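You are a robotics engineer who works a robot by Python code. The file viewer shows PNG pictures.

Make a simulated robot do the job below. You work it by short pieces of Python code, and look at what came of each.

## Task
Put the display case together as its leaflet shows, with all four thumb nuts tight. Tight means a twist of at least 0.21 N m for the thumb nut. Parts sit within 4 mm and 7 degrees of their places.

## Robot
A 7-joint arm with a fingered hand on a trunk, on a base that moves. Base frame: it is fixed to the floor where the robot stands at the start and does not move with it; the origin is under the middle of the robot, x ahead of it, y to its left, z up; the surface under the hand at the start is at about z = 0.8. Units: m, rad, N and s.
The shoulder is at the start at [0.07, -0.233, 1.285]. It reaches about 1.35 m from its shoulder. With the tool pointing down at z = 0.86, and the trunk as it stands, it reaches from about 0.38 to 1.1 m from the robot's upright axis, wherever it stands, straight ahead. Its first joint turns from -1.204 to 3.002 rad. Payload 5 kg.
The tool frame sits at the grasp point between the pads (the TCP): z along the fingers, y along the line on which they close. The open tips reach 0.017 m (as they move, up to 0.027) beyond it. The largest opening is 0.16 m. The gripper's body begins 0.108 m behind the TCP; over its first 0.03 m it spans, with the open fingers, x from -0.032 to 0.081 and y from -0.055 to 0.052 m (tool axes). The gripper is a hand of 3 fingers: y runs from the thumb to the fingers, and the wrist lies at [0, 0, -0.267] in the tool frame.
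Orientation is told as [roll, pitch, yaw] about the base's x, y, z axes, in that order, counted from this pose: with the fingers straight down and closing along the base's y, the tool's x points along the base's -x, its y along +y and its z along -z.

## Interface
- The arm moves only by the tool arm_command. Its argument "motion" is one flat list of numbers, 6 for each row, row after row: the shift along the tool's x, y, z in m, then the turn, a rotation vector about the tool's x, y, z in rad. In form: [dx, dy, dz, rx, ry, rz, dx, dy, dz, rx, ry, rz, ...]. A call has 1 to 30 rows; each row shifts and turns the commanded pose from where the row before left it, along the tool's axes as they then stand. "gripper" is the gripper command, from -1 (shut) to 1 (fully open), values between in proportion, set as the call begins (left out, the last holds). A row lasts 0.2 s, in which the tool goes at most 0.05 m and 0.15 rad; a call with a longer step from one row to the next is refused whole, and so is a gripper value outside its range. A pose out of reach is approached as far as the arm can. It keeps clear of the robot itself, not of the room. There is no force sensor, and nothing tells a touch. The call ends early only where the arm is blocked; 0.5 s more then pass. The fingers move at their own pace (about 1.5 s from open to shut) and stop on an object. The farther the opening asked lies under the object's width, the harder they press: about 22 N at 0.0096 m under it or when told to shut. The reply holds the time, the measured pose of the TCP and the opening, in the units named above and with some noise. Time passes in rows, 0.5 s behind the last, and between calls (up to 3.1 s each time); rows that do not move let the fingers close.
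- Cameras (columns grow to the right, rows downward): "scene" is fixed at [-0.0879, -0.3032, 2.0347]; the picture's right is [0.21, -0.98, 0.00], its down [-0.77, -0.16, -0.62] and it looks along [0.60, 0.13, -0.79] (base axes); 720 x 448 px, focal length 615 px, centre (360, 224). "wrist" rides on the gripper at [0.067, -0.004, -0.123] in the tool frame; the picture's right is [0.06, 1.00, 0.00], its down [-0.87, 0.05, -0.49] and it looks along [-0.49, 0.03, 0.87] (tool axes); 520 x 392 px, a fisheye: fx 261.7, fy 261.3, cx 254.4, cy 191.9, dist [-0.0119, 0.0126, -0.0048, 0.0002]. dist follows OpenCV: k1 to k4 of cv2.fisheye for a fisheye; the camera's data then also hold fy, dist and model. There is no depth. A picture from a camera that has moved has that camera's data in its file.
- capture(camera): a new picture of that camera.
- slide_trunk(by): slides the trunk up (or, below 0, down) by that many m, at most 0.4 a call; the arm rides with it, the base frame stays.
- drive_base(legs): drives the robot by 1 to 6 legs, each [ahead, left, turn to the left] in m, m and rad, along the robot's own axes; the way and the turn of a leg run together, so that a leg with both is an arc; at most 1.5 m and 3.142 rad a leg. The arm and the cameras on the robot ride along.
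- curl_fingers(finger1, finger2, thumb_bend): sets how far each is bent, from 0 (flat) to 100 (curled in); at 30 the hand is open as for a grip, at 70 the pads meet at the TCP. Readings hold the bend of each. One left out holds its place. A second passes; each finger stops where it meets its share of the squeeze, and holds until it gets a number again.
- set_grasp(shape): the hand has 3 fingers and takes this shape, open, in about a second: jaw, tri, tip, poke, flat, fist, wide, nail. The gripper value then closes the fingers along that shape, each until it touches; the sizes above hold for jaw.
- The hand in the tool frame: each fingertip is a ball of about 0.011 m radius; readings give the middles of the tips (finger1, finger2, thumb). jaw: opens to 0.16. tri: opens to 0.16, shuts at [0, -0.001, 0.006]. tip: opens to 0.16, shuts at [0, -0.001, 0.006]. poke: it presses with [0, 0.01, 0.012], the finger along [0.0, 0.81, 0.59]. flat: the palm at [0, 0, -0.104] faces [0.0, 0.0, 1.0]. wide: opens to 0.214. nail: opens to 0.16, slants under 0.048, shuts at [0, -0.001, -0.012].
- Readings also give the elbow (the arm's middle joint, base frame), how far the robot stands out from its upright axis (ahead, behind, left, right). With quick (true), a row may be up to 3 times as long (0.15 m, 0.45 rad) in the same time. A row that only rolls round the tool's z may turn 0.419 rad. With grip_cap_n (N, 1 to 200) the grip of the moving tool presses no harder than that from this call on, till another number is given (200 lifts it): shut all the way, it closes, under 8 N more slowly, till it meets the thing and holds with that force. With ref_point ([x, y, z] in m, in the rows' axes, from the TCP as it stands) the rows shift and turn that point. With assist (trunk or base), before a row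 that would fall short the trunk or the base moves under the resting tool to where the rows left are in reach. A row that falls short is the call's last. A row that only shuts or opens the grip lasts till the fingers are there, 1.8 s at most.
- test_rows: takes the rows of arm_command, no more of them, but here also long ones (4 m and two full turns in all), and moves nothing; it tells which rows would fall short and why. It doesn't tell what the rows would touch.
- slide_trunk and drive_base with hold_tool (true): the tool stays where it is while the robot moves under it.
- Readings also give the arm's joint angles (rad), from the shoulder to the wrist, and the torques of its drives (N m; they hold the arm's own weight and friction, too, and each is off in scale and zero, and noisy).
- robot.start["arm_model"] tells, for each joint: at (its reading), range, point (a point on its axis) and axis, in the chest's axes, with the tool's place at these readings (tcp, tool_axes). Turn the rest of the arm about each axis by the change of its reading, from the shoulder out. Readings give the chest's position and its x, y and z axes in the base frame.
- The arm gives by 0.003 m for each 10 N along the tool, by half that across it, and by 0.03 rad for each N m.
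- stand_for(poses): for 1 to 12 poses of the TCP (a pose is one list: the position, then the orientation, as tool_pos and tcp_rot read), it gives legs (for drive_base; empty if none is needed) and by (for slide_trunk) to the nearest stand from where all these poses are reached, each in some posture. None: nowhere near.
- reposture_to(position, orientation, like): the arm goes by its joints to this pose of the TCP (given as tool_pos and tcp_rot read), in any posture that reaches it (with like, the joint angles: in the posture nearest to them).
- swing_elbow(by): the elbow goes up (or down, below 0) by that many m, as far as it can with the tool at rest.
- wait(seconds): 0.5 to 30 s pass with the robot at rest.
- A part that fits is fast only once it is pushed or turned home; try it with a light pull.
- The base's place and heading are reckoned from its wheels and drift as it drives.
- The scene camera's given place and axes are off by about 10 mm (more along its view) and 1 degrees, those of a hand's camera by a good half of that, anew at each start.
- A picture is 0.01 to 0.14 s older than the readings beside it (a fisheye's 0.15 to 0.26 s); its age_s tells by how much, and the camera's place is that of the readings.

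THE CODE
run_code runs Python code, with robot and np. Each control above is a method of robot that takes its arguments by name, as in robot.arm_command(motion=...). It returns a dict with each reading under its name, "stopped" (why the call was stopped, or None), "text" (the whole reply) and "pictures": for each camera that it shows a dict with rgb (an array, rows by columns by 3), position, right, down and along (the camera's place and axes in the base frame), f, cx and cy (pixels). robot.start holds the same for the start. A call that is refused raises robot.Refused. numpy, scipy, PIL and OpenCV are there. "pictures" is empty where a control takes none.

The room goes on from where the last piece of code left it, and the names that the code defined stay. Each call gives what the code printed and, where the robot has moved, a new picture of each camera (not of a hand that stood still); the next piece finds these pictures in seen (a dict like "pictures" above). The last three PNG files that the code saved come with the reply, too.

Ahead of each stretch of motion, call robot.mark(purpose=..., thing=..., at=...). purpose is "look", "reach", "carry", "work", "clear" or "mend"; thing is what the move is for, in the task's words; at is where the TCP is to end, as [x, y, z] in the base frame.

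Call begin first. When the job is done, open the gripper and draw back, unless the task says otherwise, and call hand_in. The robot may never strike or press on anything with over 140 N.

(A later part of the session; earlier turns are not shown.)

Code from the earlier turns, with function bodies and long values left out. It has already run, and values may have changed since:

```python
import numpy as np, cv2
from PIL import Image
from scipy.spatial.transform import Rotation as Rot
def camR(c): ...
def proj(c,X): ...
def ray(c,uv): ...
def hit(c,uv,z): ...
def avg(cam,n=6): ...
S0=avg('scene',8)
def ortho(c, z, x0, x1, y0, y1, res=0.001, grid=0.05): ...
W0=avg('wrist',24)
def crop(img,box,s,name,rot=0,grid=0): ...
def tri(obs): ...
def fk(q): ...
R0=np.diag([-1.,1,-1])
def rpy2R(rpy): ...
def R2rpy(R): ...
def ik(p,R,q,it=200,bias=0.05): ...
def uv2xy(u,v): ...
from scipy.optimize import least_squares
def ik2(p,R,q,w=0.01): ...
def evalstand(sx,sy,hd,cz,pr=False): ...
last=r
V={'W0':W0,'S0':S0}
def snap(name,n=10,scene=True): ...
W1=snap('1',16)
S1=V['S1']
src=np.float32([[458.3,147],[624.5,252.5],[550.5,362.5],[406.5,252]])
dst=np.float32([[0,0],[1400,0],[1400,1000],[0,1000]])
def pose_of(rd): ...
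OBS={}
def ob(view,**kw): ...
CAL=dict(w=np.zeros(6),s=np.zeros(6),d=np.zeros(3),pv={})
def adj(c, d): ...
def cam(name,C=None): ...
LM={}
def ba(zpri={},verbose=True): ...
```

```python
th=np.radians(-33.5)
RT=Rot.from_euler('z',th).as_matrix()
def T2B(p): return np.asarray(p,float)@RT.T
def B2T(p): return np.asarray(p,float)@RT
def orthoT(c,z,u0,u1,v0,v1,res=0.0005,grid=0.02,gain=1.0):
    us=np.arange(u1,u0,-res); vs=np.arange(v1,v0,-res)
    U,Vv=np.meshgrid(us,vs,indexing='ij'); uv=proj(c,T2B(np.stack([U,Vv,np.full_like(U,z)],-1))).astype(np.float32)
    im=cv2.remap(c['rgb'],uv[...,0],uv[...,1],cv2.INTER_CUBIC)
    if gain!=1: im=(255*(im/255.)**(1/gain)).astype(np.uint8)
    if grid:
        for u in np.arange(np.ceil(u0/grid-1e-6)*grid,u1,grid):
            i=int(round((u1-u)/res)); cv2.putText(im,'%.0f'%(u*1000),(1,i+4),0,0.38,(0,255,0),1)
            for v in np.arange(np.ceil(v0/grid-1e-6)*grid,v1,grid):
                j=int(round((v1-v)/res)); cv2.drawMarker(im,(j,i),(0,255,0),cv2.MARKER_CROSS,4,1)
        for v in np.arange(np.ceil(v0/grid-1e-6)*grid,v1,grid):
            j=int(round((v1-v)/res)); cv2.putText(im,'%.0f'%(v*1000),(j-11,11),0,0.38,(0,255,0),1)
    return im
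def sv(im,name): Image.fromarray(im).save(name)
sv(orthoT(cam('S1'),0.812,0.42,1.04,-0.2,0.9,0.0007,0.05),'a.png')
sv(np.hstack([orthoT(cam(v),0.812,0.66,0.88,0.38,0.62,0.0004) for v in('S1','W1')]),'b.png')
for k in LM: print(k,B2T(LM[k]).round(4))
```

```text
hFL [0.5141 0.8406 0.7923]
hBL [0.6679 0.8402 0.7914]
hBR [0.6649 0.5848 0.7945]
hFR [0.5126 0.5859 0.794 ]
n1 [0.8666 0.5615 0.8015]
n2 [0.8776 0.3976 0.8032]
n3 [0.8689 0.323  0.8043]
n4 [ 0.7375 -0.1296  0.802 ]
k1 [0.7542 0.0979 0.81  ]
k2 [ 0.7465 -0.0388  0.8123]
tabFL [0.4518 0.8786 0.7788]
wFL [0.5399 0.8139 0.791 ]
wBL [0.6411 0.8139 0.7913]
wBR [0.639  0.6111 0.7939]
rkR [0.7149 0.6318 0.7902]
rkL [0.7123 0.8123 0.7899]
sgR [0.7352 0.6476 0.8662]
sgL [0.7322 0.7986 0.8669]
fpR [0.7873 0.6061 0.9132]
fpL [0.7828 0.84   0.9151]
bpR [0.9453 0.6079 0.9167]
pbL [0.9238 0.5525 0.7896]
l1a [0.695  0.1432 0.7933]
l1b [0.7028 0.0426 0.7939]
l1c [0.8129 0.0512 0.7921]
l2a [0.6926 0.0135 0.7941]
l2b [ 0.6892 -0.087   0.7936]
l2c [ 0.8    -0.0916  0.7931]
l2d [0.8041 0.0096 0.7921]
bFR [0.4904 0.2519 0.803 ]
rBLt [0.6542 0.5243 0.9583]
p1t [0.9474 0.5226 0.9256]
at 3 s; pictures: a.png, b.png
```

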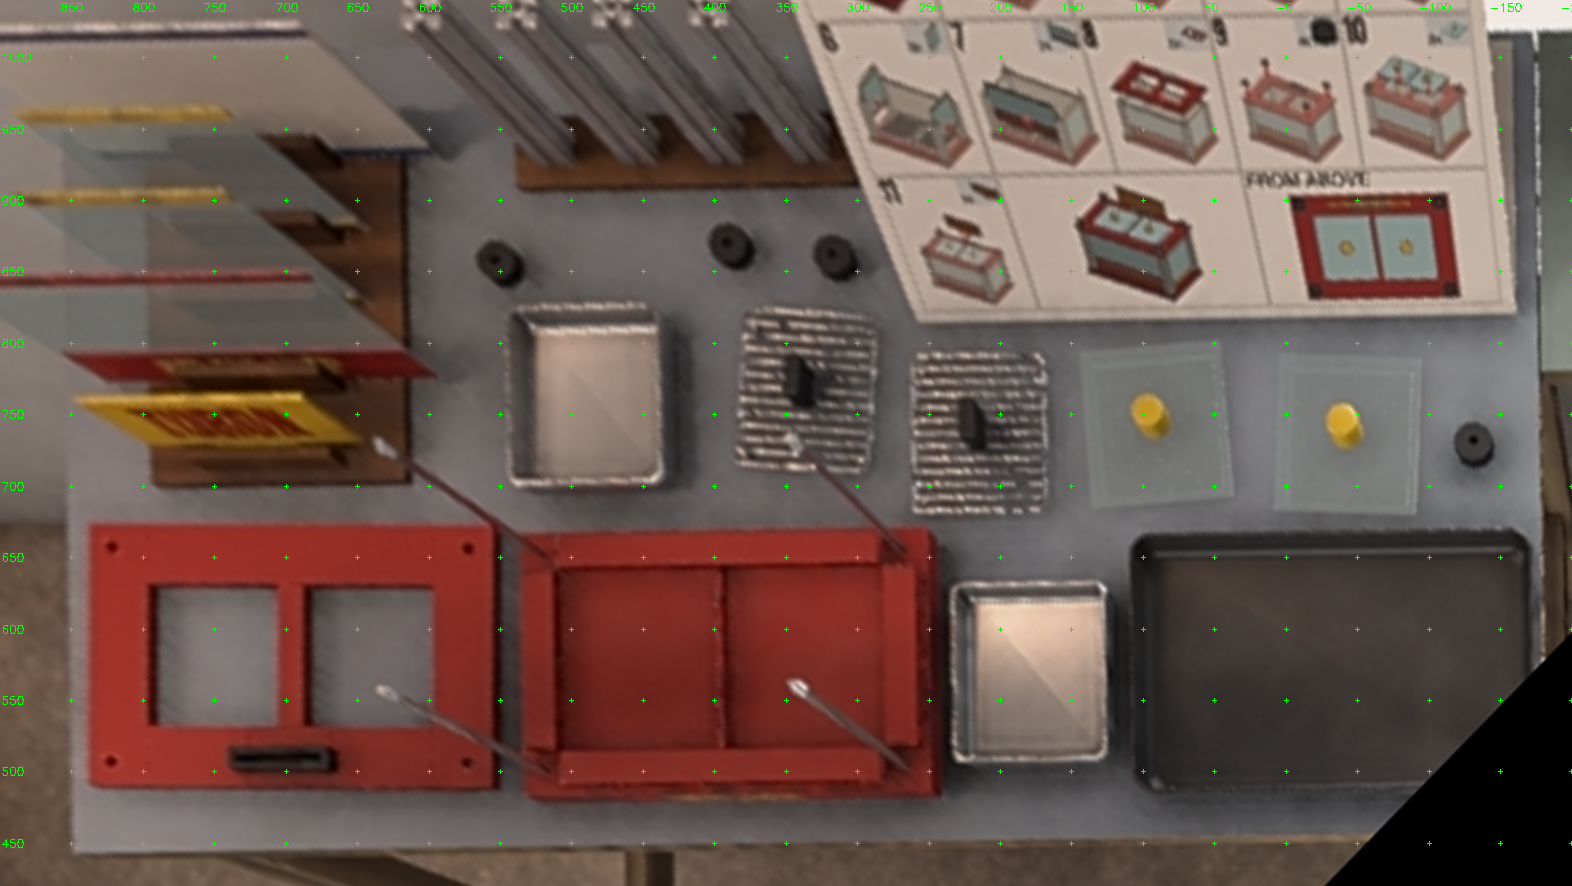

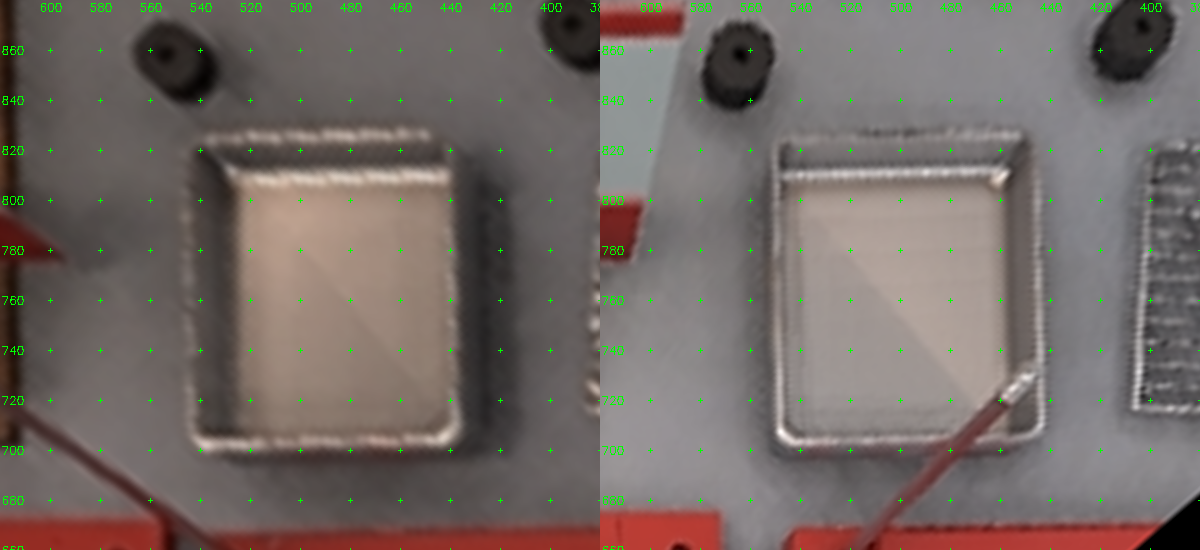

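```python
from scipy.spatial.transform import Slerp
MR=np.array([[0.0635,0.998,-0.0015],[-0.869,0.0545,-0.4919],[-0.4908,0.0325,0.8706]]); u_,_,vt_=np.linalg.svd(MR); MR=u_@vt_
MP=np.array([0.067,-0.0044,-0.1227])
def toolpose(c):
    Rc=camR(c); u_,_,vt_=np.linalg.svd(Rc); Rc=u_@vt_
    R=Rc.T@MR; return np.asarray(c['position'])-R@MP,R
def RY(yawT,tu=0,tv=0):
    # yaw in degrees in table frame; tu,tv: small tilts (rad) about table u, v axes
    return RT@Rot.from_rotvec([tu,tv,0]).as_matrix()@Rot.from_euler('z',np.radians(yawT)).as_matrix()@R0
def show(p,R):
    e=R2rpy(RT.T@R); M=RT.T@R; return 'uvz %s yaw %.2f zaxis(u,v) %s mrad'%((B2T(p)*1000).round(1),np.degrees(e[2]),(M[:2,2]*1000).round(1))
def now():
    return toolpose(robot.capture(camera='wrist')['pictures']['wrist'])
LOG=[]
def plan(p0,R0_,wps,v=0.045,w=0.14,blend=0.04,acc=0.018,vend=None):
    # wps: list of (pos base, R); returns list of poses, one per row
    ps=[np.array(p0)]+[np.array(a[0],float) for a in wps]; Rs=Rot.from_matrix([R0_]+[a[1] for a in wps])
    n=len(ps); L=[np.linalg.norm(ps[i+1]-ps[i]) for i in range(n-1)]
    sl=Slerp(np.arange(n),Rs); t=np.linspace(0,n-1,200*(n-1)+1); P=np.array([np.interp(t,np.arange(n),[p[k] for p in ps]) for k in range(3)]).T
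    for i in range(1,n-1):
        b=blend[i-1] if np.ndim(blend) else blend
        if b<=0 or min(L[i-1],L[i])<1e-5: continue
        a1=min(0.5,b/L[i-1]); a2=min(0.5,b/L[i]); A=ps[i]+(ps[i-1]-ps[i])*a1; B=ps[i]+(ps[i+1]-ps[i])*a2
        m=(t>=i-a1)&(t<=i+a2); s=np.where(t[m]<i,0.5*(t[m]-(i-a1))/a1,0.5+0.5*(t[m]-i)/a2)[:,None]
        P[m]=(1-s)**2*A+2*s*(1-s)*ps[i]+s**2*B
    RR=sl(t); dp=np.linalg.norm(np.diff(P,axis=0),axis=1); dr=(RR[:-1].inv()*RR[1:]).magnitude()
    vs=np.array(v if np.ndim(v) else [v]*(n-1))[np.minimum(t[:-1].astype(int),n-2)]
    ds=np.maximum(np.maximum(dp,dr*0.045/w),1e-9); lim=np.minimum(0.045,vs*ds/np.maximum(dp,1e-12))
    sp=np.r_[0.004,np.minimum(lim[:-1],lim[1:]),0.003]
    for i in range(1,len(sp)): sp[i]=min(sp[i],np.sqrt(sp[i-1]**2+2*acc*ds[i-1]))
    for i in range(len(sp)-2,-1,-1): sp[i]=min(sp[i],np.sqrt(sp[i+1]**2+2*acc*ds[i]))
    T=np.r_[0,np.cumsum(ds/np.minimum(lim,0.5*(sp[:-1]+sp[1:])))]; N=max(1,int(np.ceil(T[-1]-0.05)))
    tt=np.interp(np.linspace(0,T[-1],N+1)[1:],T,t)
    return [(np.array([np.interp(x,t,P[:,k]) for k in range(3)]),sl(x).as_matrix()) for x in tt]
def rows_of(p,R,poses):
    rows=[]
    for q,Q in poses:
        rows.append(np.r_[R.T@(q-p),Rot.from_matrix(R.T@Q).as_rotvec()]); p,R=q,Q
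    return rows
CMD=None
def send(rows,grip=None,quiet=False,**kw):
    global last,CMD
    for i in range(0,len(rows),30):
        rr=rows[i:i+30]; a=dict(motion=[float(x) for x in np.ravel(rr)],**kw)
        if grip is not None and i==0: a['gripper']=float(grip)
        last=robot.arm_command(**a); p,R=CMD
        for x in rr: p=p+R@np.array(x[:3]); R=R@Rot.from_rotvec(x[3:]).as_matrix()
        CMD=(p,R); c=last['pictures'].get('wrist')
        LOG.append(dict(cmd=CMD,rd={k:v for k,v in last.items() if k not in('pictures','text')},cam={k:v for k,v in c.items() if k!='rgb'} if c else None))
        if last['stopped']: print('STOPPED',last['stopped']); print(last['text']); break
    if not quiet: rep()
    return last
def rep():
    print('t',last['t'],'cmd ',show(*CMD)); print('   meas',show(*pose_of(last)),'w',last['gripper_width'],'bend',last['bend'])
    print('   q',last['joint angles'],'tau',last['joint torques'])
def go(wps,grip=None,test=False,hold=0,cap=None,**kw):
    wps=[(T2B(a[0]),a[1] if np.ndim(a[1]) else RY(a[1])) for a in wps]
    rows=rows_of(*CMD,plan(*CMD,wps,**kw))+[np.zeros(6)]*hold
    if test: print(len(rows),robot.test_rows(motion=[float(x) for x in np.ravel(rows[:30])])['text']); return
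    return send(rows,grip,**({'grip_cap_n':cap} if cap else {}))
def gw(w): return 2*w/0.16-1
CMD=now(); print(show(*CMD)); CMD=(CMD[0],rpy2R([0,0,R2rpy(CMD[1])[2]]))
go([((0.766,0.488,1.01),90.8)],test=True)
robot.mark(purpose='reach',thing='first tray',at=list(T2B((0.766,0.488,0.81))))
go([((0.766,0.488,1.01),90.8)],grip=gw(0.148))
print(show(*now()))
```

```text
uvz [ 547.6  724.2 1110.8] yaw 53.58 zaxis(u,v) [-3.3 -0.4] mrad
10 every row is in reach
fingertips at the last pose, as now bent (base frame): [[0.824, 0.024, 1.006], [0.84, 0.049, 1.006], [0.985, -0.062, 1.007]]
t 6.4 cmd  uvz [ 766.  488. 1010.] yaw 90.80 zaxis(u,v) [0. 0.] mrad
   meas uvz [ 762.6  492.9 1011.2] yaw 90.74 zaxis(u,v) [-1. -2.] mrad w 0.1474 bend [33.0, 33.0, 34.0]
   q [-0.176, 2.051, -0.223, 1.656, -1.112, 0.429, -0.471] tau [18.58, 70.55, 15.93, -9.73, -0.1, 0.04, 0.01]
uvz [ 762.1  491.4 1011.3] yaw 90.57 zaxis(u,v) [ 0.7 -2.8] mrad
at 6 s; pictures: scene, wrist
```

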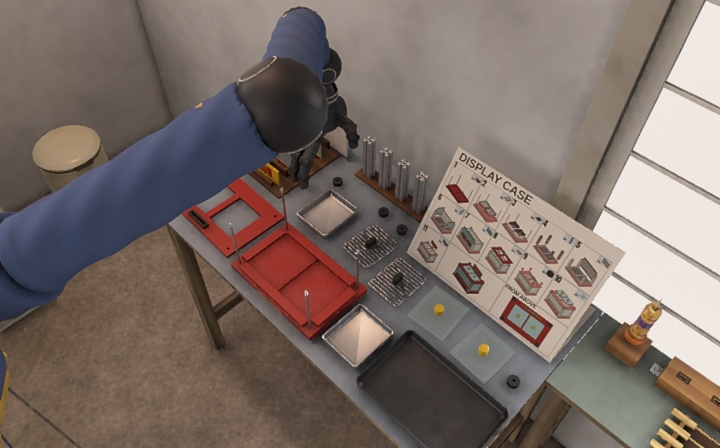

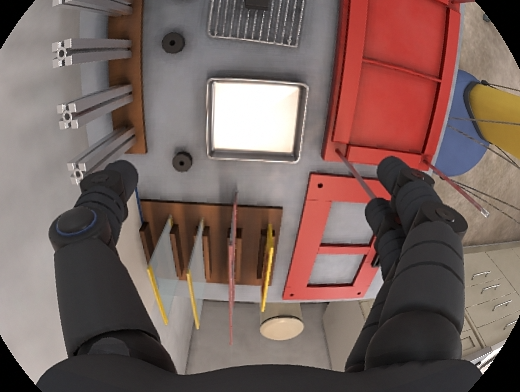

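```python
print(show(*toolpose(LOG[-1]['cam'])),'| reply'); print(show(*toolpose(seen['wrist'])),'| seen'); print(show(*now()),'| now')
print(last['text'])
W2=snap('2',16)
crop(W2['rgb'],(40,0,320,200),5,'a.png',0,10)
crop(W2['rgb'],(290,0,520,240),5.5,'b.png',0,10)
crop(W2['rgb'],(120,170,400,350),5,'c.png',0,10)
```

```text
Traceback (most recent call last):
  File "code13", line 2, in <module>
    print(show(*toolpose(LOG[-1]['cam'])),'| reply'); print(show(*toolpose(seen['wrist'])),'| seen'); print(show(*now()),'| now')
                ~~~~~~~~^^^^^^^^^^^^^^^^
  File "code12", line 6, in toolpose
    Rc=camR(c); u_,_,vt_=np.linalg.svd(Rc); Rc=u_@vt_
  File "code2", line 5, in camR
    def camR(c): return np.array([c['right'],c['down'],c['along']],float)
                                  ~^^^^^^^^^
TypeError: 'NoneType' object is not subscriptable
at 6 s; pictures: none, as the robot has not moved
```

```python
print(show(*toolpose(seen['wrist'])),'| seen'); print(show(*now()),'| now')
print(last['text'])
W2=snap('2',16)
crop(W2['rgb'],(40,0,320,200),5,'a.png',0,10)
crop(W2['rgb'],(290,0,520,240),5.5,'b.png',0,10)
crop(W2['rgb'],(120,170,400,350),5,'c.png',0,10)
```

```text
uvz [ 762.1  491.4 1011.3] yaw 90.57 zaxis(u,v) [ 0.7 -2.8] mrad | seen
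uvz [ 762.1  491.4 1011.3] yaw 90.57 zaxis(u,v) [ 0.7 -2.8] mrad | now
t: 6.4
tool_pos: [0.908, -0.0099, 1.0112]
tcp_rot: [0.001, 0.002, 0.999]
gripper_width: 0.1474
shape: jaw
bend: [33.0, 33.0, 34.0]
fingertips: [[0.0148, 0.0852, 0.0071], [-0.0153, 0.0844, 0.007], [0.0001, -0.086, 0.0048]]
joint angles: [-0.176, 2.051, -0.223, 1.656, -1.112, 0.429, -0.471]
joint torques: [18.58, 70.55, 15.93, -9.73, -0.1, 0.04, 0.01]
elbow: [0.4951, -0.0604, 1.5261]
joints allow a turn about the tool's z of: [3.491, -2.967]
trunk travel left (down, up): [-0.675, 0.265]
robot x, y, heading: [0.1041, 0.5743, 0.347]
stands out: [0.626, 0.28, 0.28, 0.916]
chest position: [0.11, 0.5692, 1.2839]
chest axes: [[0.9392, 0.3433, -0.0025], [-0.3433, 0.9392, 0.0065], [0.0046, -0.0053, 1.0]]
at 6 s; pictures: a.png, b.png, c.png
```

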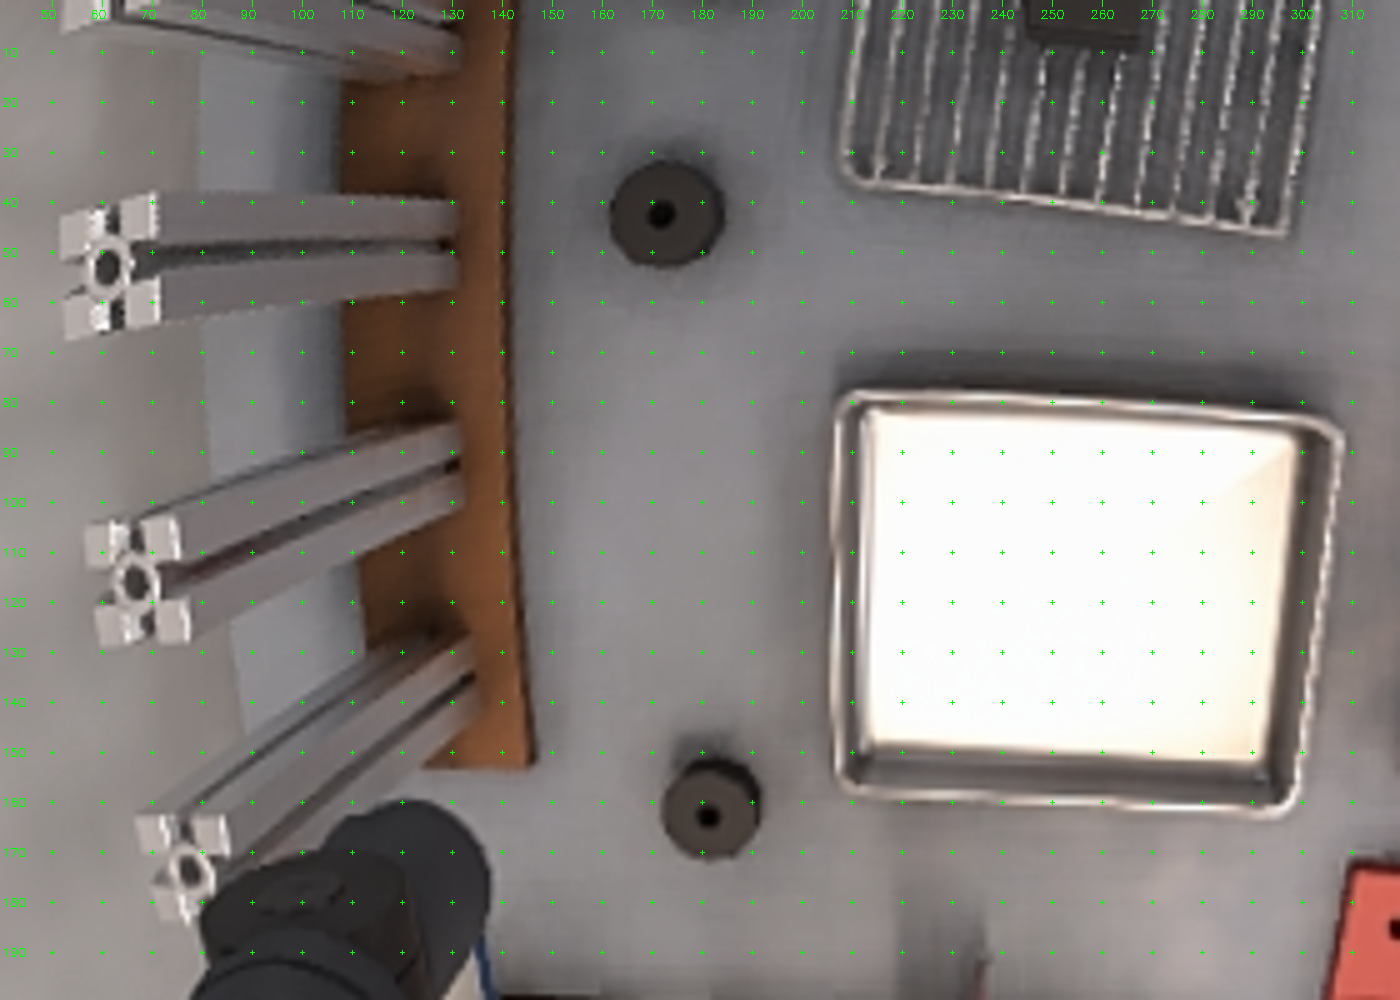

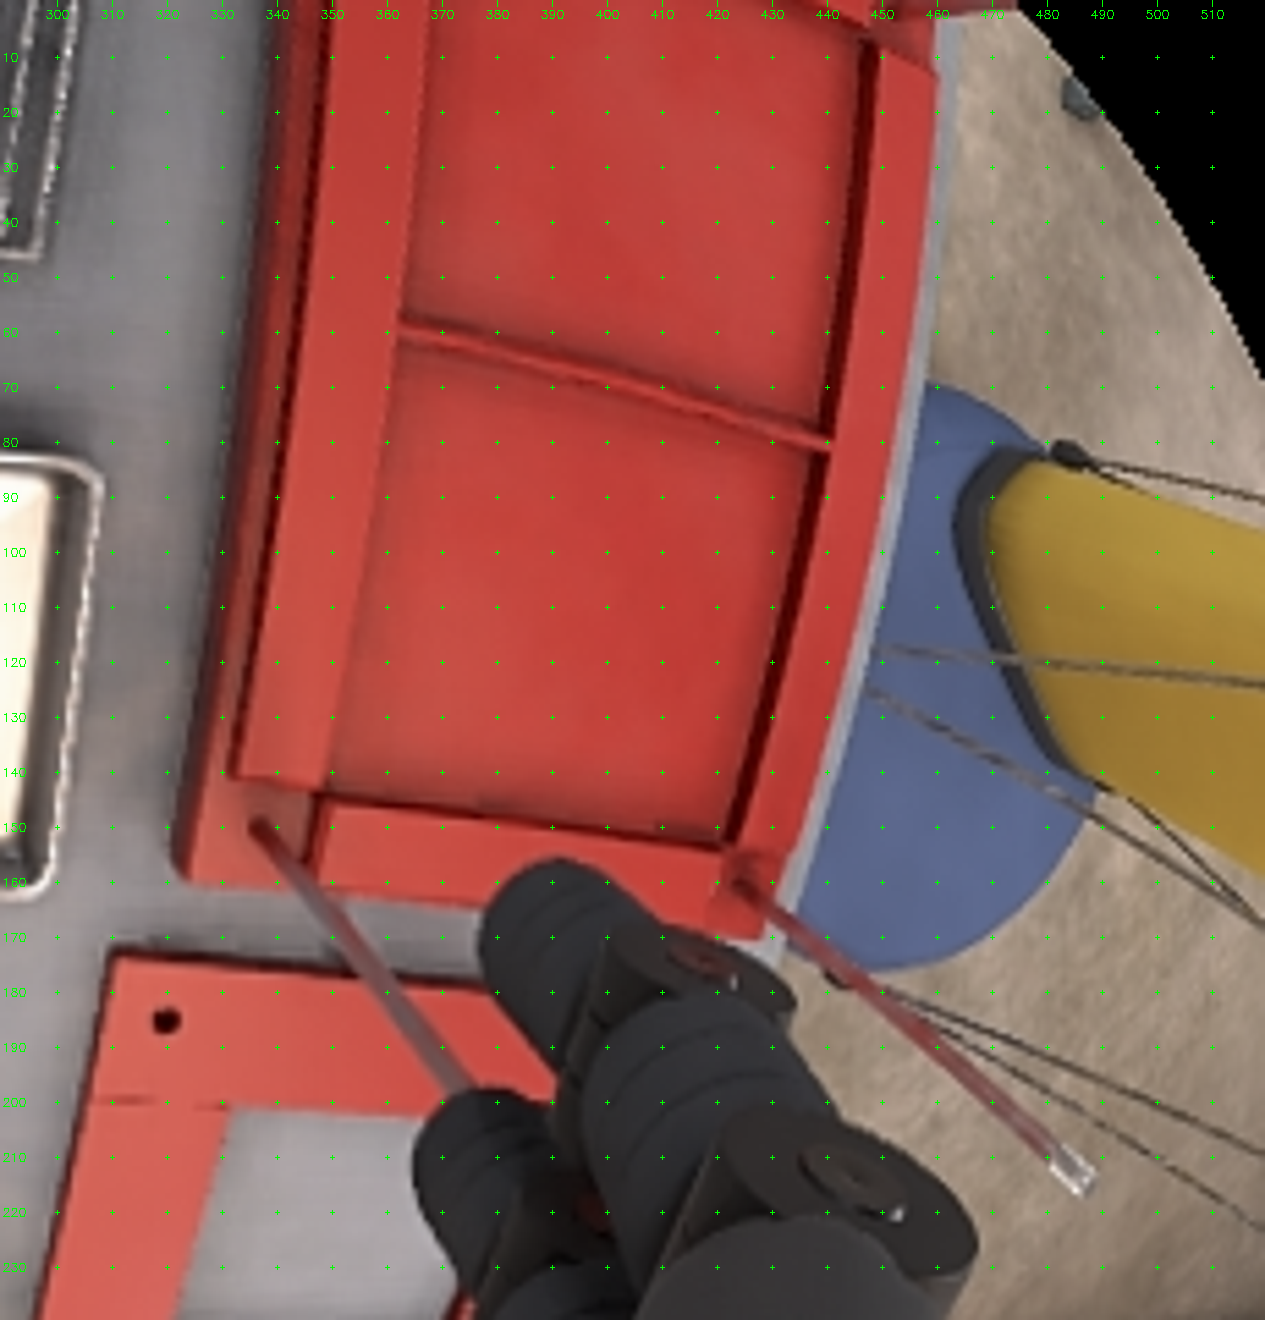

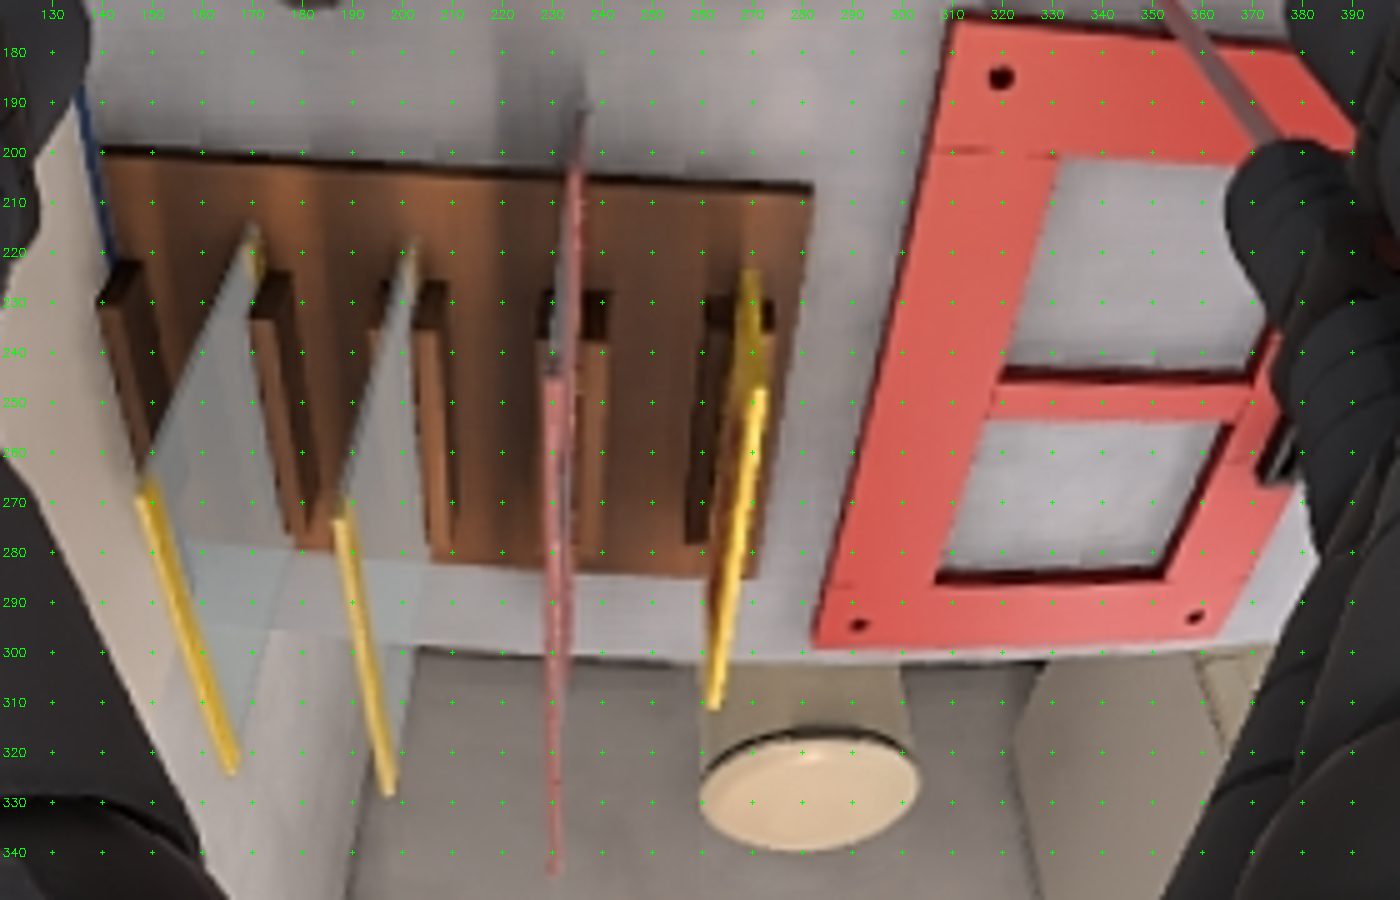

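```python
def blob(view,uv,rad=3.0,it=4):
    g=V[view]['rgb'].astype(float).sum(2); uv=np.array(uv,float)
    s=6; n=int(np.ceil(rad*1.6*s)); o=np.arange(-n,n+1)/s; X,Y=np.meshgrid(o,o); rr=np.hypot(X,Y)
    for _ in range(it):
        P=cv2.remap(g.astype(np.float32),(X+uv[0]).astype(np.float32),(Y+uv[1]).astype(np.float32),cv2.INTER_CUBIC)
        ring=P[(rr>rad*0.95)&(rr<rad*1.25)]; bg=np.percentile(ring,30); lo=P[rr<rad].min()
        w=np.clip(((lo+0.6*(bg-lo))-P)/(0.3*(bg-lo)+1e-6),0,1)*(rr<rad*1.1)
        uv=uv+np.array([(w*X).sum(),(w*Y).sum()])/w.sum()
    return uv
ob('W2',hBR=(319.9,185.1),hBL=(291.4,294.4),hFL=(358.4,293.0),n1=(181.3,162.9),n2=(171.7,42.4),p1t=(77.5,174.2),p2t=(66.5,115.8),p3t=(61.0,53.6),pbL=(146,153),rkR=(282.0,208.2),rkL=(270.7,285.2),
   wBR=(331.5,200.8),wBL=(306.4,286.6),wFL=(352.8,285.4),sgR=(271.8,247.2),sgL=(262.2,311.2),fpR=(230.6,245.2),fpL=(230.2,344.6),rFLt=(486.8,215.5),rimA=(332.4,140.8),rimB=(348.3,143.5),rimD=(362.2,60.5),rimE=(440.8,81.6),rBLb=(336.6,150.0),rFLb=(424.6,160.2))
ob('W1',rimA=(122.3,42.0),rimB=(133.3,33.0),rBLb=(133.5,43.0))
ob('S0',p2t=(385.7,151.0),p3t=(403.4,163.0),rFLt=(229.9,222.8),rFLb=(239.8,263.2),rBLb=(286.7,229.2))
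ob('W0',rFRb=(472.0,117.0),rBRb=(430.5,167.0),rFLb=(501.5,182.2),rBLb=(469.2,222.3),rBRt=(475.0,205.0))
ob('S0',rFRb=(309.4,328.0),rBRb=(357.0,288.0),rBRt=(357.0,249.5))
for k,v,rad in [(k,'W1',3.5) for k in('hFL','hBL','hBR','hFR')]+[('hBR','W2',3.8),('hBL','W2',2.8),('hFL','W2',2.8),('n1','W2',3.6),('n2','W2',4),('n4','W0',3.4),('n1','W1',2.6)]+[(k,'S0',2.3) for k in('hFL','hBL','hBR','hFR')]:
    b=blob(v,OBS[k][v],rad); print(k,v,(b-OBS[k][v]).round(2),end='; '); OBS[k][v]=b
print(); ba(verbose=False)
def lms(keys=None):
    for k in keys or LM: print(k,(B2T(LM[k])*1000).round(1),{v:tuple((proj(cam(v),LM[k])-uv).round(1).tolist()) for v,uv in OBS[k].items() if np.abs(proj(cam(v),LM[k])-uv).max()>0.7})
lms()
sv(np.hstack([orthoT(cam(v),0.812,0.68,0.85,0.41,0.58,0.00035) for v in('S1','W1','W2')]),'a.png')
```

```text
hFL W1 [0.26 0.47]; hBL W1 [0.14 0.16]; hBR W1 [-0.14  0.05]; hFR W1 [0.13 0.11]; hBR W2 [-0.13  0.14]; hBL W2 [-0.07  0.12]; hFL W2 [0.14 0.04]; n1 W2 [-0.06  0.04]; n2 W2 [0.17 0.15]; n4 W0 [0.23 0.18]; n1 W1 [ 0.01 -0.12]; hFL S0 [-0.01 -0.  ]; hBL S0 [-0.19  0.04]; hBR S0 [-0.11  0.1 ]; hFR S0 [-0.25 -0.08]; 
w [ 1.1 -0.8 -0.9  2.8 -2.3 -3.6] +- [2.7 3.2 3.7 3.5 3.  4.2]
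s [-12.8 -18.1  30.8  11.5   6.2 -10.5] d [ 2.4 16.5  9.8]
hFL [512.9 836.7 803.8] {}
hBL [662.  835.3 804.6] {}
hBR [660.1 586.9 807.3] {}
hFR [511.7 587.9 806.3] {}
n1 [856.1 564.1 814.4] {}
n2 [867.  404.5 816.4] {}
n3 [859.2 332.1 817.3] {}
n4 [ 733.4 -108.3  814.9] {}
k1 [748.7 112.7 822.5] {}
k2 [741.7 -20.3 825.4] {}
tabFL [452.3 872.1 792. ] {}
wFL [537.6 808.5 805.5] {}
wBL [636.2 809.2 805.2] {}
wBR [635.4 612.6 805.7] {}
rkR [709.1 632.7 802.7] {}
rkL [706.  808.4 803.2] {}
sgR [727.6 647.5 877.2] {}
sgL [725.7 795.3 876.3] {}
fpR [778.3 607.5 923.5] {}
fpL [775.9 836.6 922.8] {}
bpR [933.  609.7 926.4] {}
pbL [912.1 555.8 803. ] {}
l1a [691.  156.8 806. ] {}
l1b [699.   58.8 806.9] {}
l1c [805.8  67.3 805.6] {}
l2a [689.2  30.5 807.2] {}
l2b [686.3 -67.3 806.7] {}
l2c [793.9 -71.4 806.8] {}
l2d [797.4  26.8 805.8] {}
bFR [491.5 262.2 815. ] {}
rBLt [649.7 527.7 966. ] {'S0': (-0.2, 1.1)}
p1t [935.  527.  935.9] {}
p2t [934.1 466.8 938. ] {}
p3t [936.9 408.9 935.7] {}
rFLt [503.4 526.4 967.6] {}
rimA [661.9 513.  828.1] {}
rimB [638.9 514.3 826.5] {}
rBLb [650.4 526.7 821. ] {'S0': (0.2, -1.3), 'W0': (-1.7, -0.6)}
rFLb [502.5 524.4 819.1] {}
rFRb [506.3 279.2 819.1] {}
rBRb [654.1 280.6 820.6] {}
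rBRt [654.  281.9 967.9] {}
at 6 s; pictures: a.png
```

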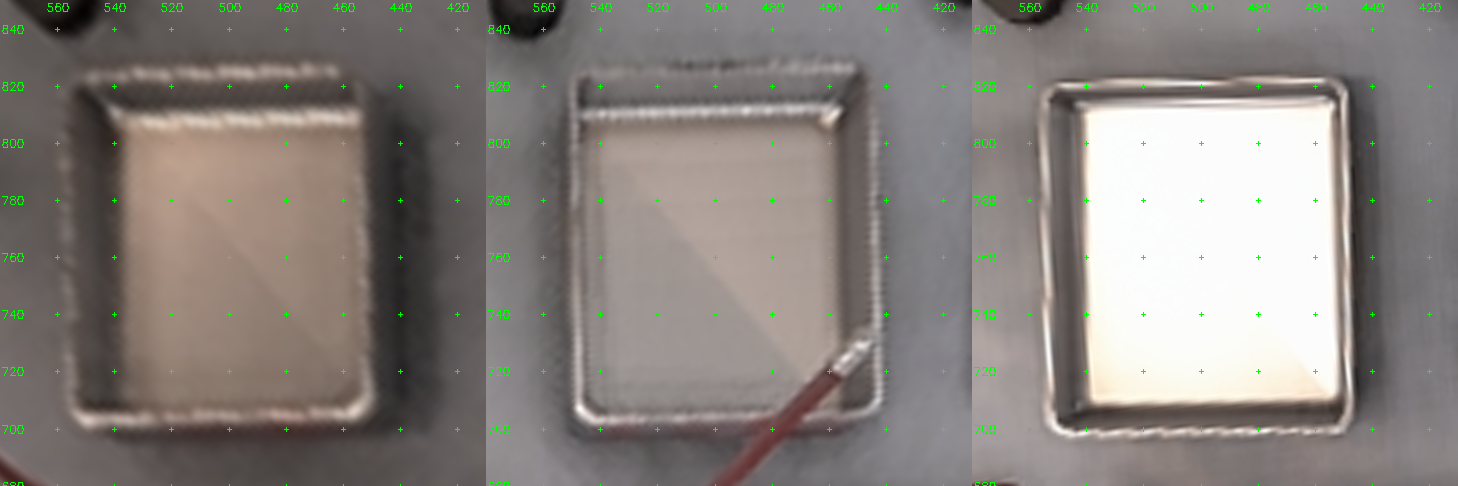

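```python
def toolcam(C=None):
    c={k:v for k,v in W2.items() if k not in('rd',)}; c['position']=MP.copy(); c['right'],c['down'],c['along']=MR
    return adj(c,(C or CAL)['w'])
def sph(c,X,r,n=60):
    d=X-c['position']; D=np.linalg.norm(d); d/=D; a=np.cross(d,[0,1,0.1]); a/=np.linalg.norm(a); b=np.cross(d,a); t=np.linspace(0,2*np.pi,n)
    al=np.arcsin(r/D); return proj(c,c['position']+d*np.cos(al)+np.sin(al)*(np.outer(np.cos(t),a)+np.outer(np.sin(t),b)))
def over(img,box,s,curves=(),pts=(),gain=1.0,grid=0):
    im=Image.fromarray(img).crop(box); a=np.array(im.resize((int(im.width*s),int(im.height*s)),Image.BICUBIC))
    if gain!=1: a=(255*(a/255.)**(1/gain)).astype(np.uint8)
    f=lambda uv:(((np.asarray(uv)-box[:2]+0.5)*s-0.5)*16).round().astype(np.int32)
    cols=[(0,255,0),(0,255,255),(255,0,255),(255,255,0)]
    for cv in curves:
        col=cols[0]
        if isinstance(cv,tuple): cv,k=cv; col=cols[k]
        cv2.polylines(a,[f(cv)],False,col,1,cv2.LINE_AA,4)
    for p in pts: cv2.circle(a,tuple(int(x) for x in f(p)),24,(0,255,255),-1,cv2.LINE_AA,4)
    if grid:
        for x in range((box[0]//grid+1)*grid,box[2],grid):
            j=int((x-box[0]+0.5)*s); cv2.putText(a,str(x),(j-12,12),0,0.4,(0,255,0),1)
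            for y in range((box[1]//grid+1)*grid,box[3],grid):
                i=int((y-box[1]+0.5)*s); cv2.drawMarker(a,(j,i),(0,255,0),cv2.MARKER_CROSS,3,1)
        for y in range((box[1]//grid+1)*grid,box[3],grid):
            i=int((y-box[1]+0.5)*s); cv2.putText(a,str(y),(2,i+4),0,0.4,(0,255,0),1)
    return a
tc=toolcam(); ims=[]
for c in (W1,W2):
    cs=[sph(tc,np.array(x),0.011) for x in c['rd']['fingertips']]
    ims.append(np.hstack([over(c['rgb'],(70,145,160,245),6,cs,gain=1.6),over(c['rgb'],(350,145,450,245),6,cs,gain=1.6)]))
sv(np.vstack(ims),'a.png')
```

```text
at 6 s; pictures: a.png
```

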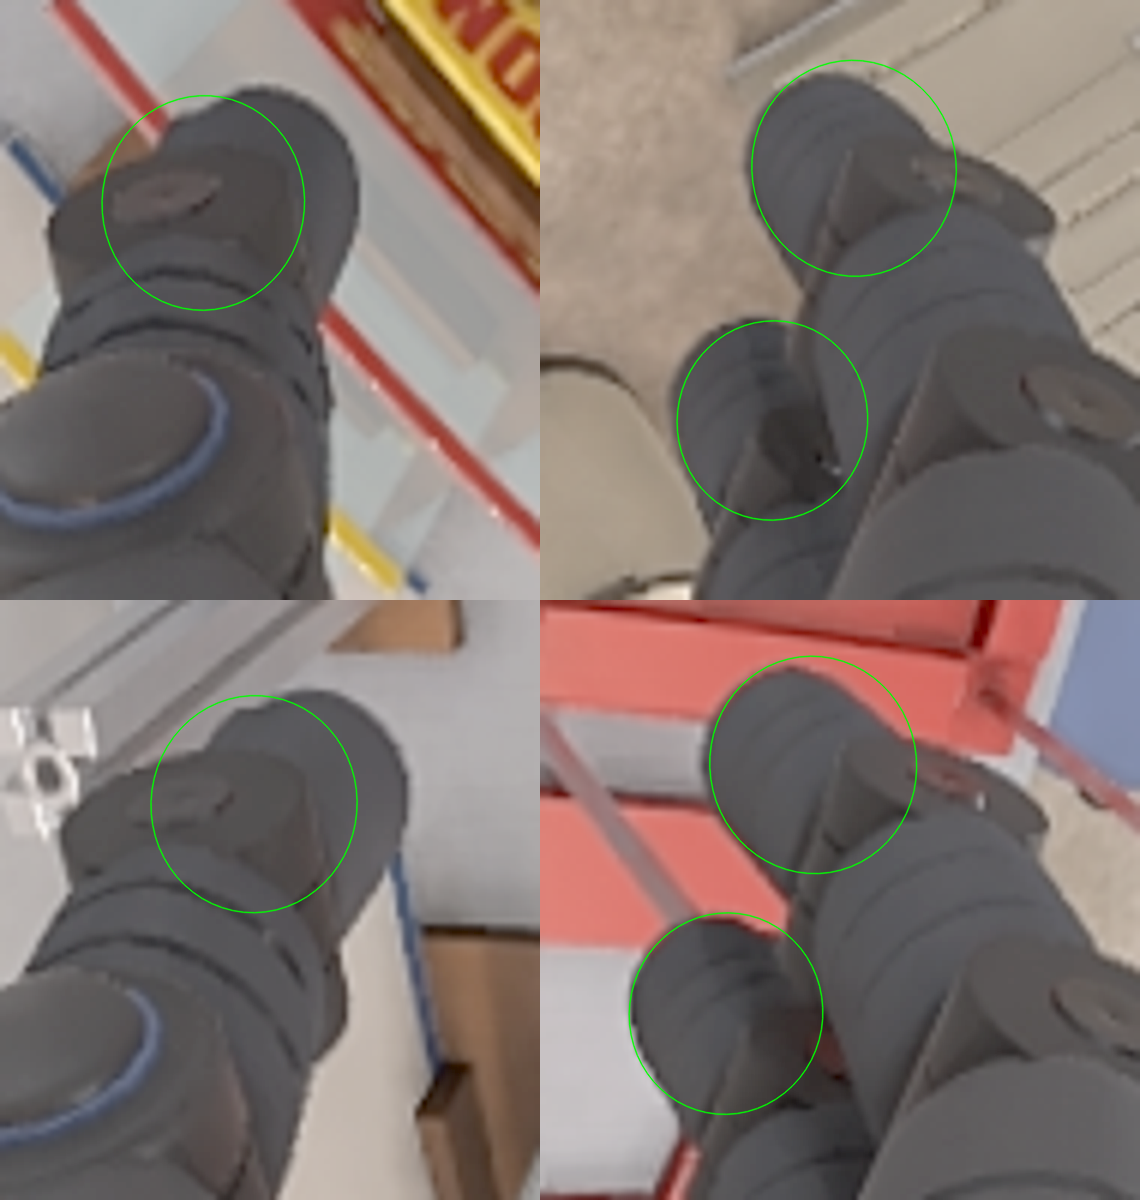

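```python
for i in range(4):
    r=robot.wait(seconds=0.5); print(show(*pose_of(r)),'|',show(*now()), r['joint torques'][-3:])
print(robot.test_rows(motion=[0,0,0,0,0,0]))
sv(np.hstack([orthoT(cam(v),0.822,0.68,0.85,0.42,0.58,0.00035,0.01) for v in('S1','W1','W2')]),'a.png')
```

```text
uvz [ 762.9  493.1 1011.2] yaw 90.74 zaxis(u,v) [-1. -2.] mrad | uvz [ 762.3  491.7 1011.4] yaw 90.57 zaxis(u,v) [ 0.2 -2.7] mrad [-0.05, 0.04, 0.11]
uvz [ 762.9  493.1 1011.3] yaw 90.74 zaxis(u,v) [-1. -2.] mrad | uvz [ 762.2  491.6 1011.5] yaw 90.58 zaxis(u,v) [ 0.2 -2.7] mrad [-0.12, 0.11, 0.0]
uvz [ 762.9  493.1 1011.3] yaw 90.74 zaxis(u,v) [-1. -2.] mrad | uvz [ 762.2  491.6 1011.5] yaw 90.58 zaxis(u,v) [ 0.2 -2.7] mrad [-0.1, 0.06, 0.03]
uvz [ 762.9  493.1 1011.3] yaw 90.74 zaxis(u,v) [-1. -2.] mrad | uvz [ 762.2  491.6 1011.4] yaw 90.58 zaxis(u,v) [ 0.2 -2.6] mrad [0.09, 0.03, 0.1]
{'stopped': None, 'text': 'every row is in reach\nfingertips at the last pose, as now bent (base frame): [[0.828, 0.021, 1.005], [0.844, 0.046, 1.005], [0.98, -0.059, 1.007]]', 'every row is in reach': '', 'fingertips at the last pose, as now bent (base frame)': [[0.828, 0.021, 1.005], [0.844, 0.046, 1.005], [0.98, -0.059, 1.007]], 'pictures': {}}
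at 8 s; pictures: scene, wrist, a.png
```

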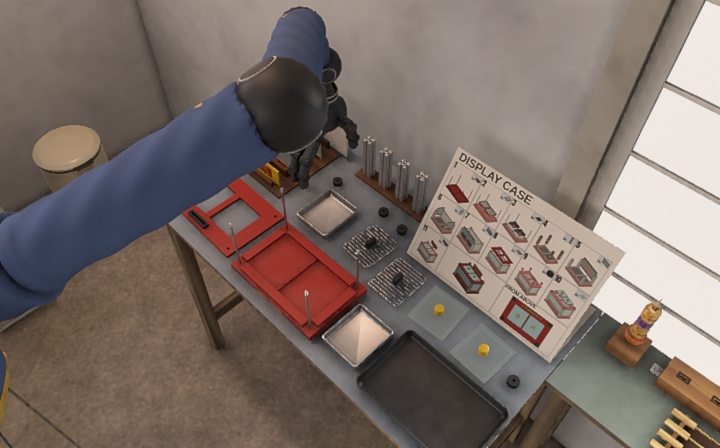

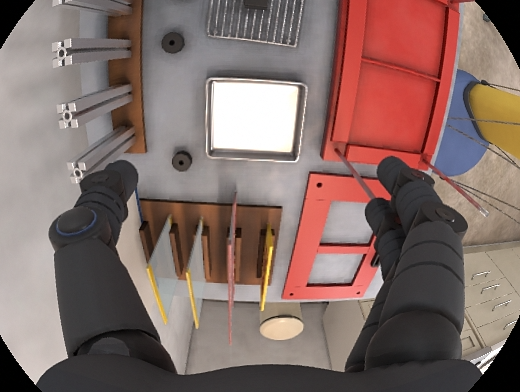

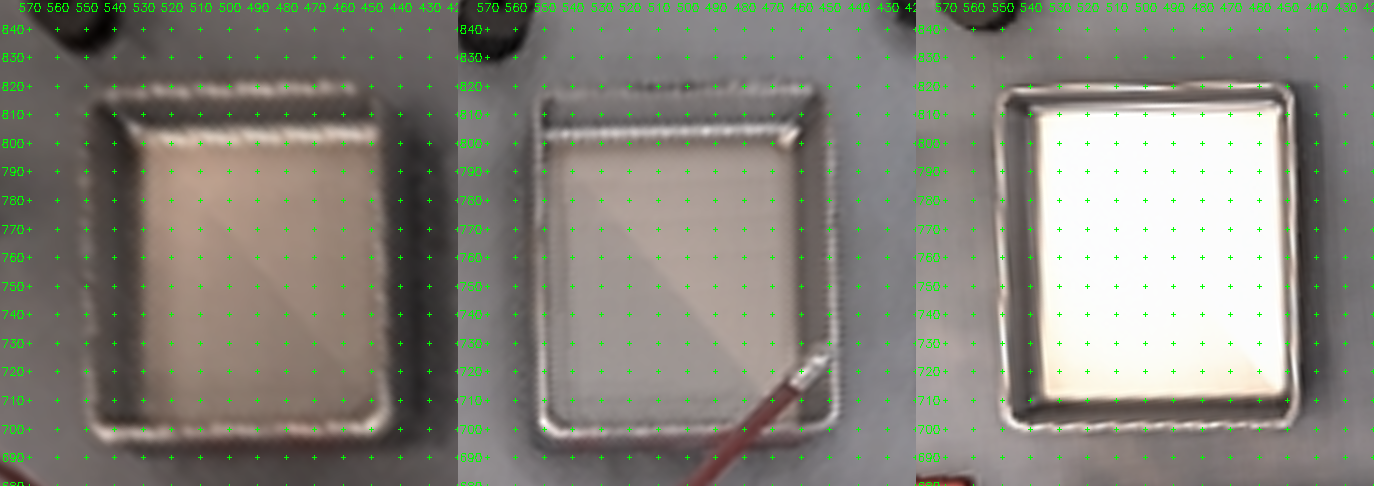

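```python
CMD=(pose_of(last)[0],CMD[1])
go([((0.7605,0.4995,0.865),91.3)],grip=gw(0.140))
print(show(*now())); print(last['fingertips'])
```

```text
t 10.0 cmd  uvz [760.5 499.5 865. ] yaw 91.30 zaxis(u,v) [0. 0.] mrad
   meas uvz [759.  496.7 864.8] yaw 91.14 zaxis(u,v) [-2. -1.] mrad w 0.1386 bend [35.0, 35.0, 36.0]
   q [-0.414, 1.93, -0.134, 1.641, -0.979, 0.284, -0.445] tau [20.12, 66.6, 16.18, -6.25, 0.11, -0.06, 0.09]
uvz [759.7 497.5 865.1] yaw 91.15 zaxis(u,v) [0.4 1.6] mrad
[[0.0156, 0.0804, 0.0072], [-0.0153, 0.0806, 0.0068], [0.0, -0.0815, 0.0054]]
at 10 s; pictures: scene, wrist
```

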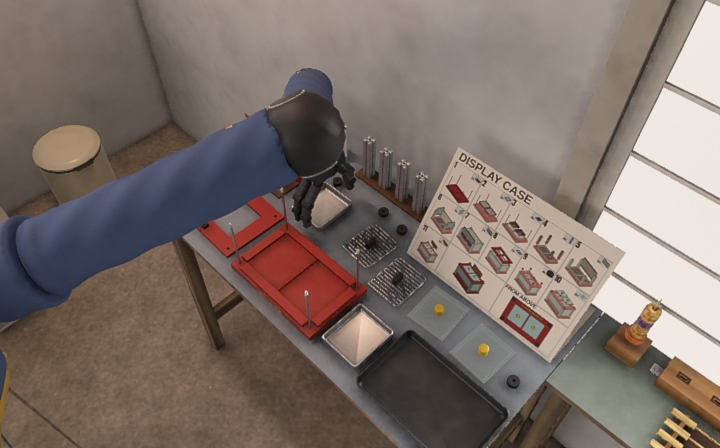

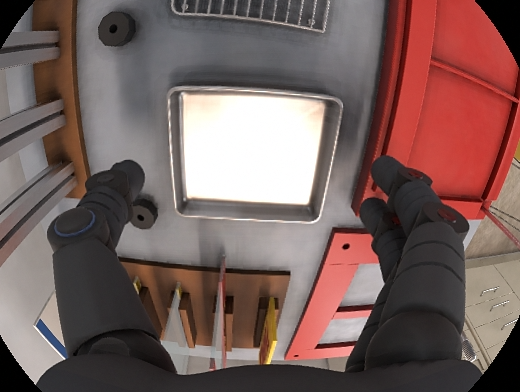

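```python
W3=snap('3',12); print(show(*now()))
c=cam('W3')
crop(W3['rgb'],(0,0,270,392),3.4,'a.png',0,10)
crop(W3['rgb'],(250,0,520,392),3.4,'b.png',0,10)
sv(orthoT(c,0.822,0.68,0.85,0.42,0.58,0.00025,0.01),'c.png')
```

```text
uvz [759.7 497.5 865.1] yaw 91.15 zaxis(u,v) [0.4 1.6] mrad
at 10 s; pictures: a.png, b.png, c.png
```

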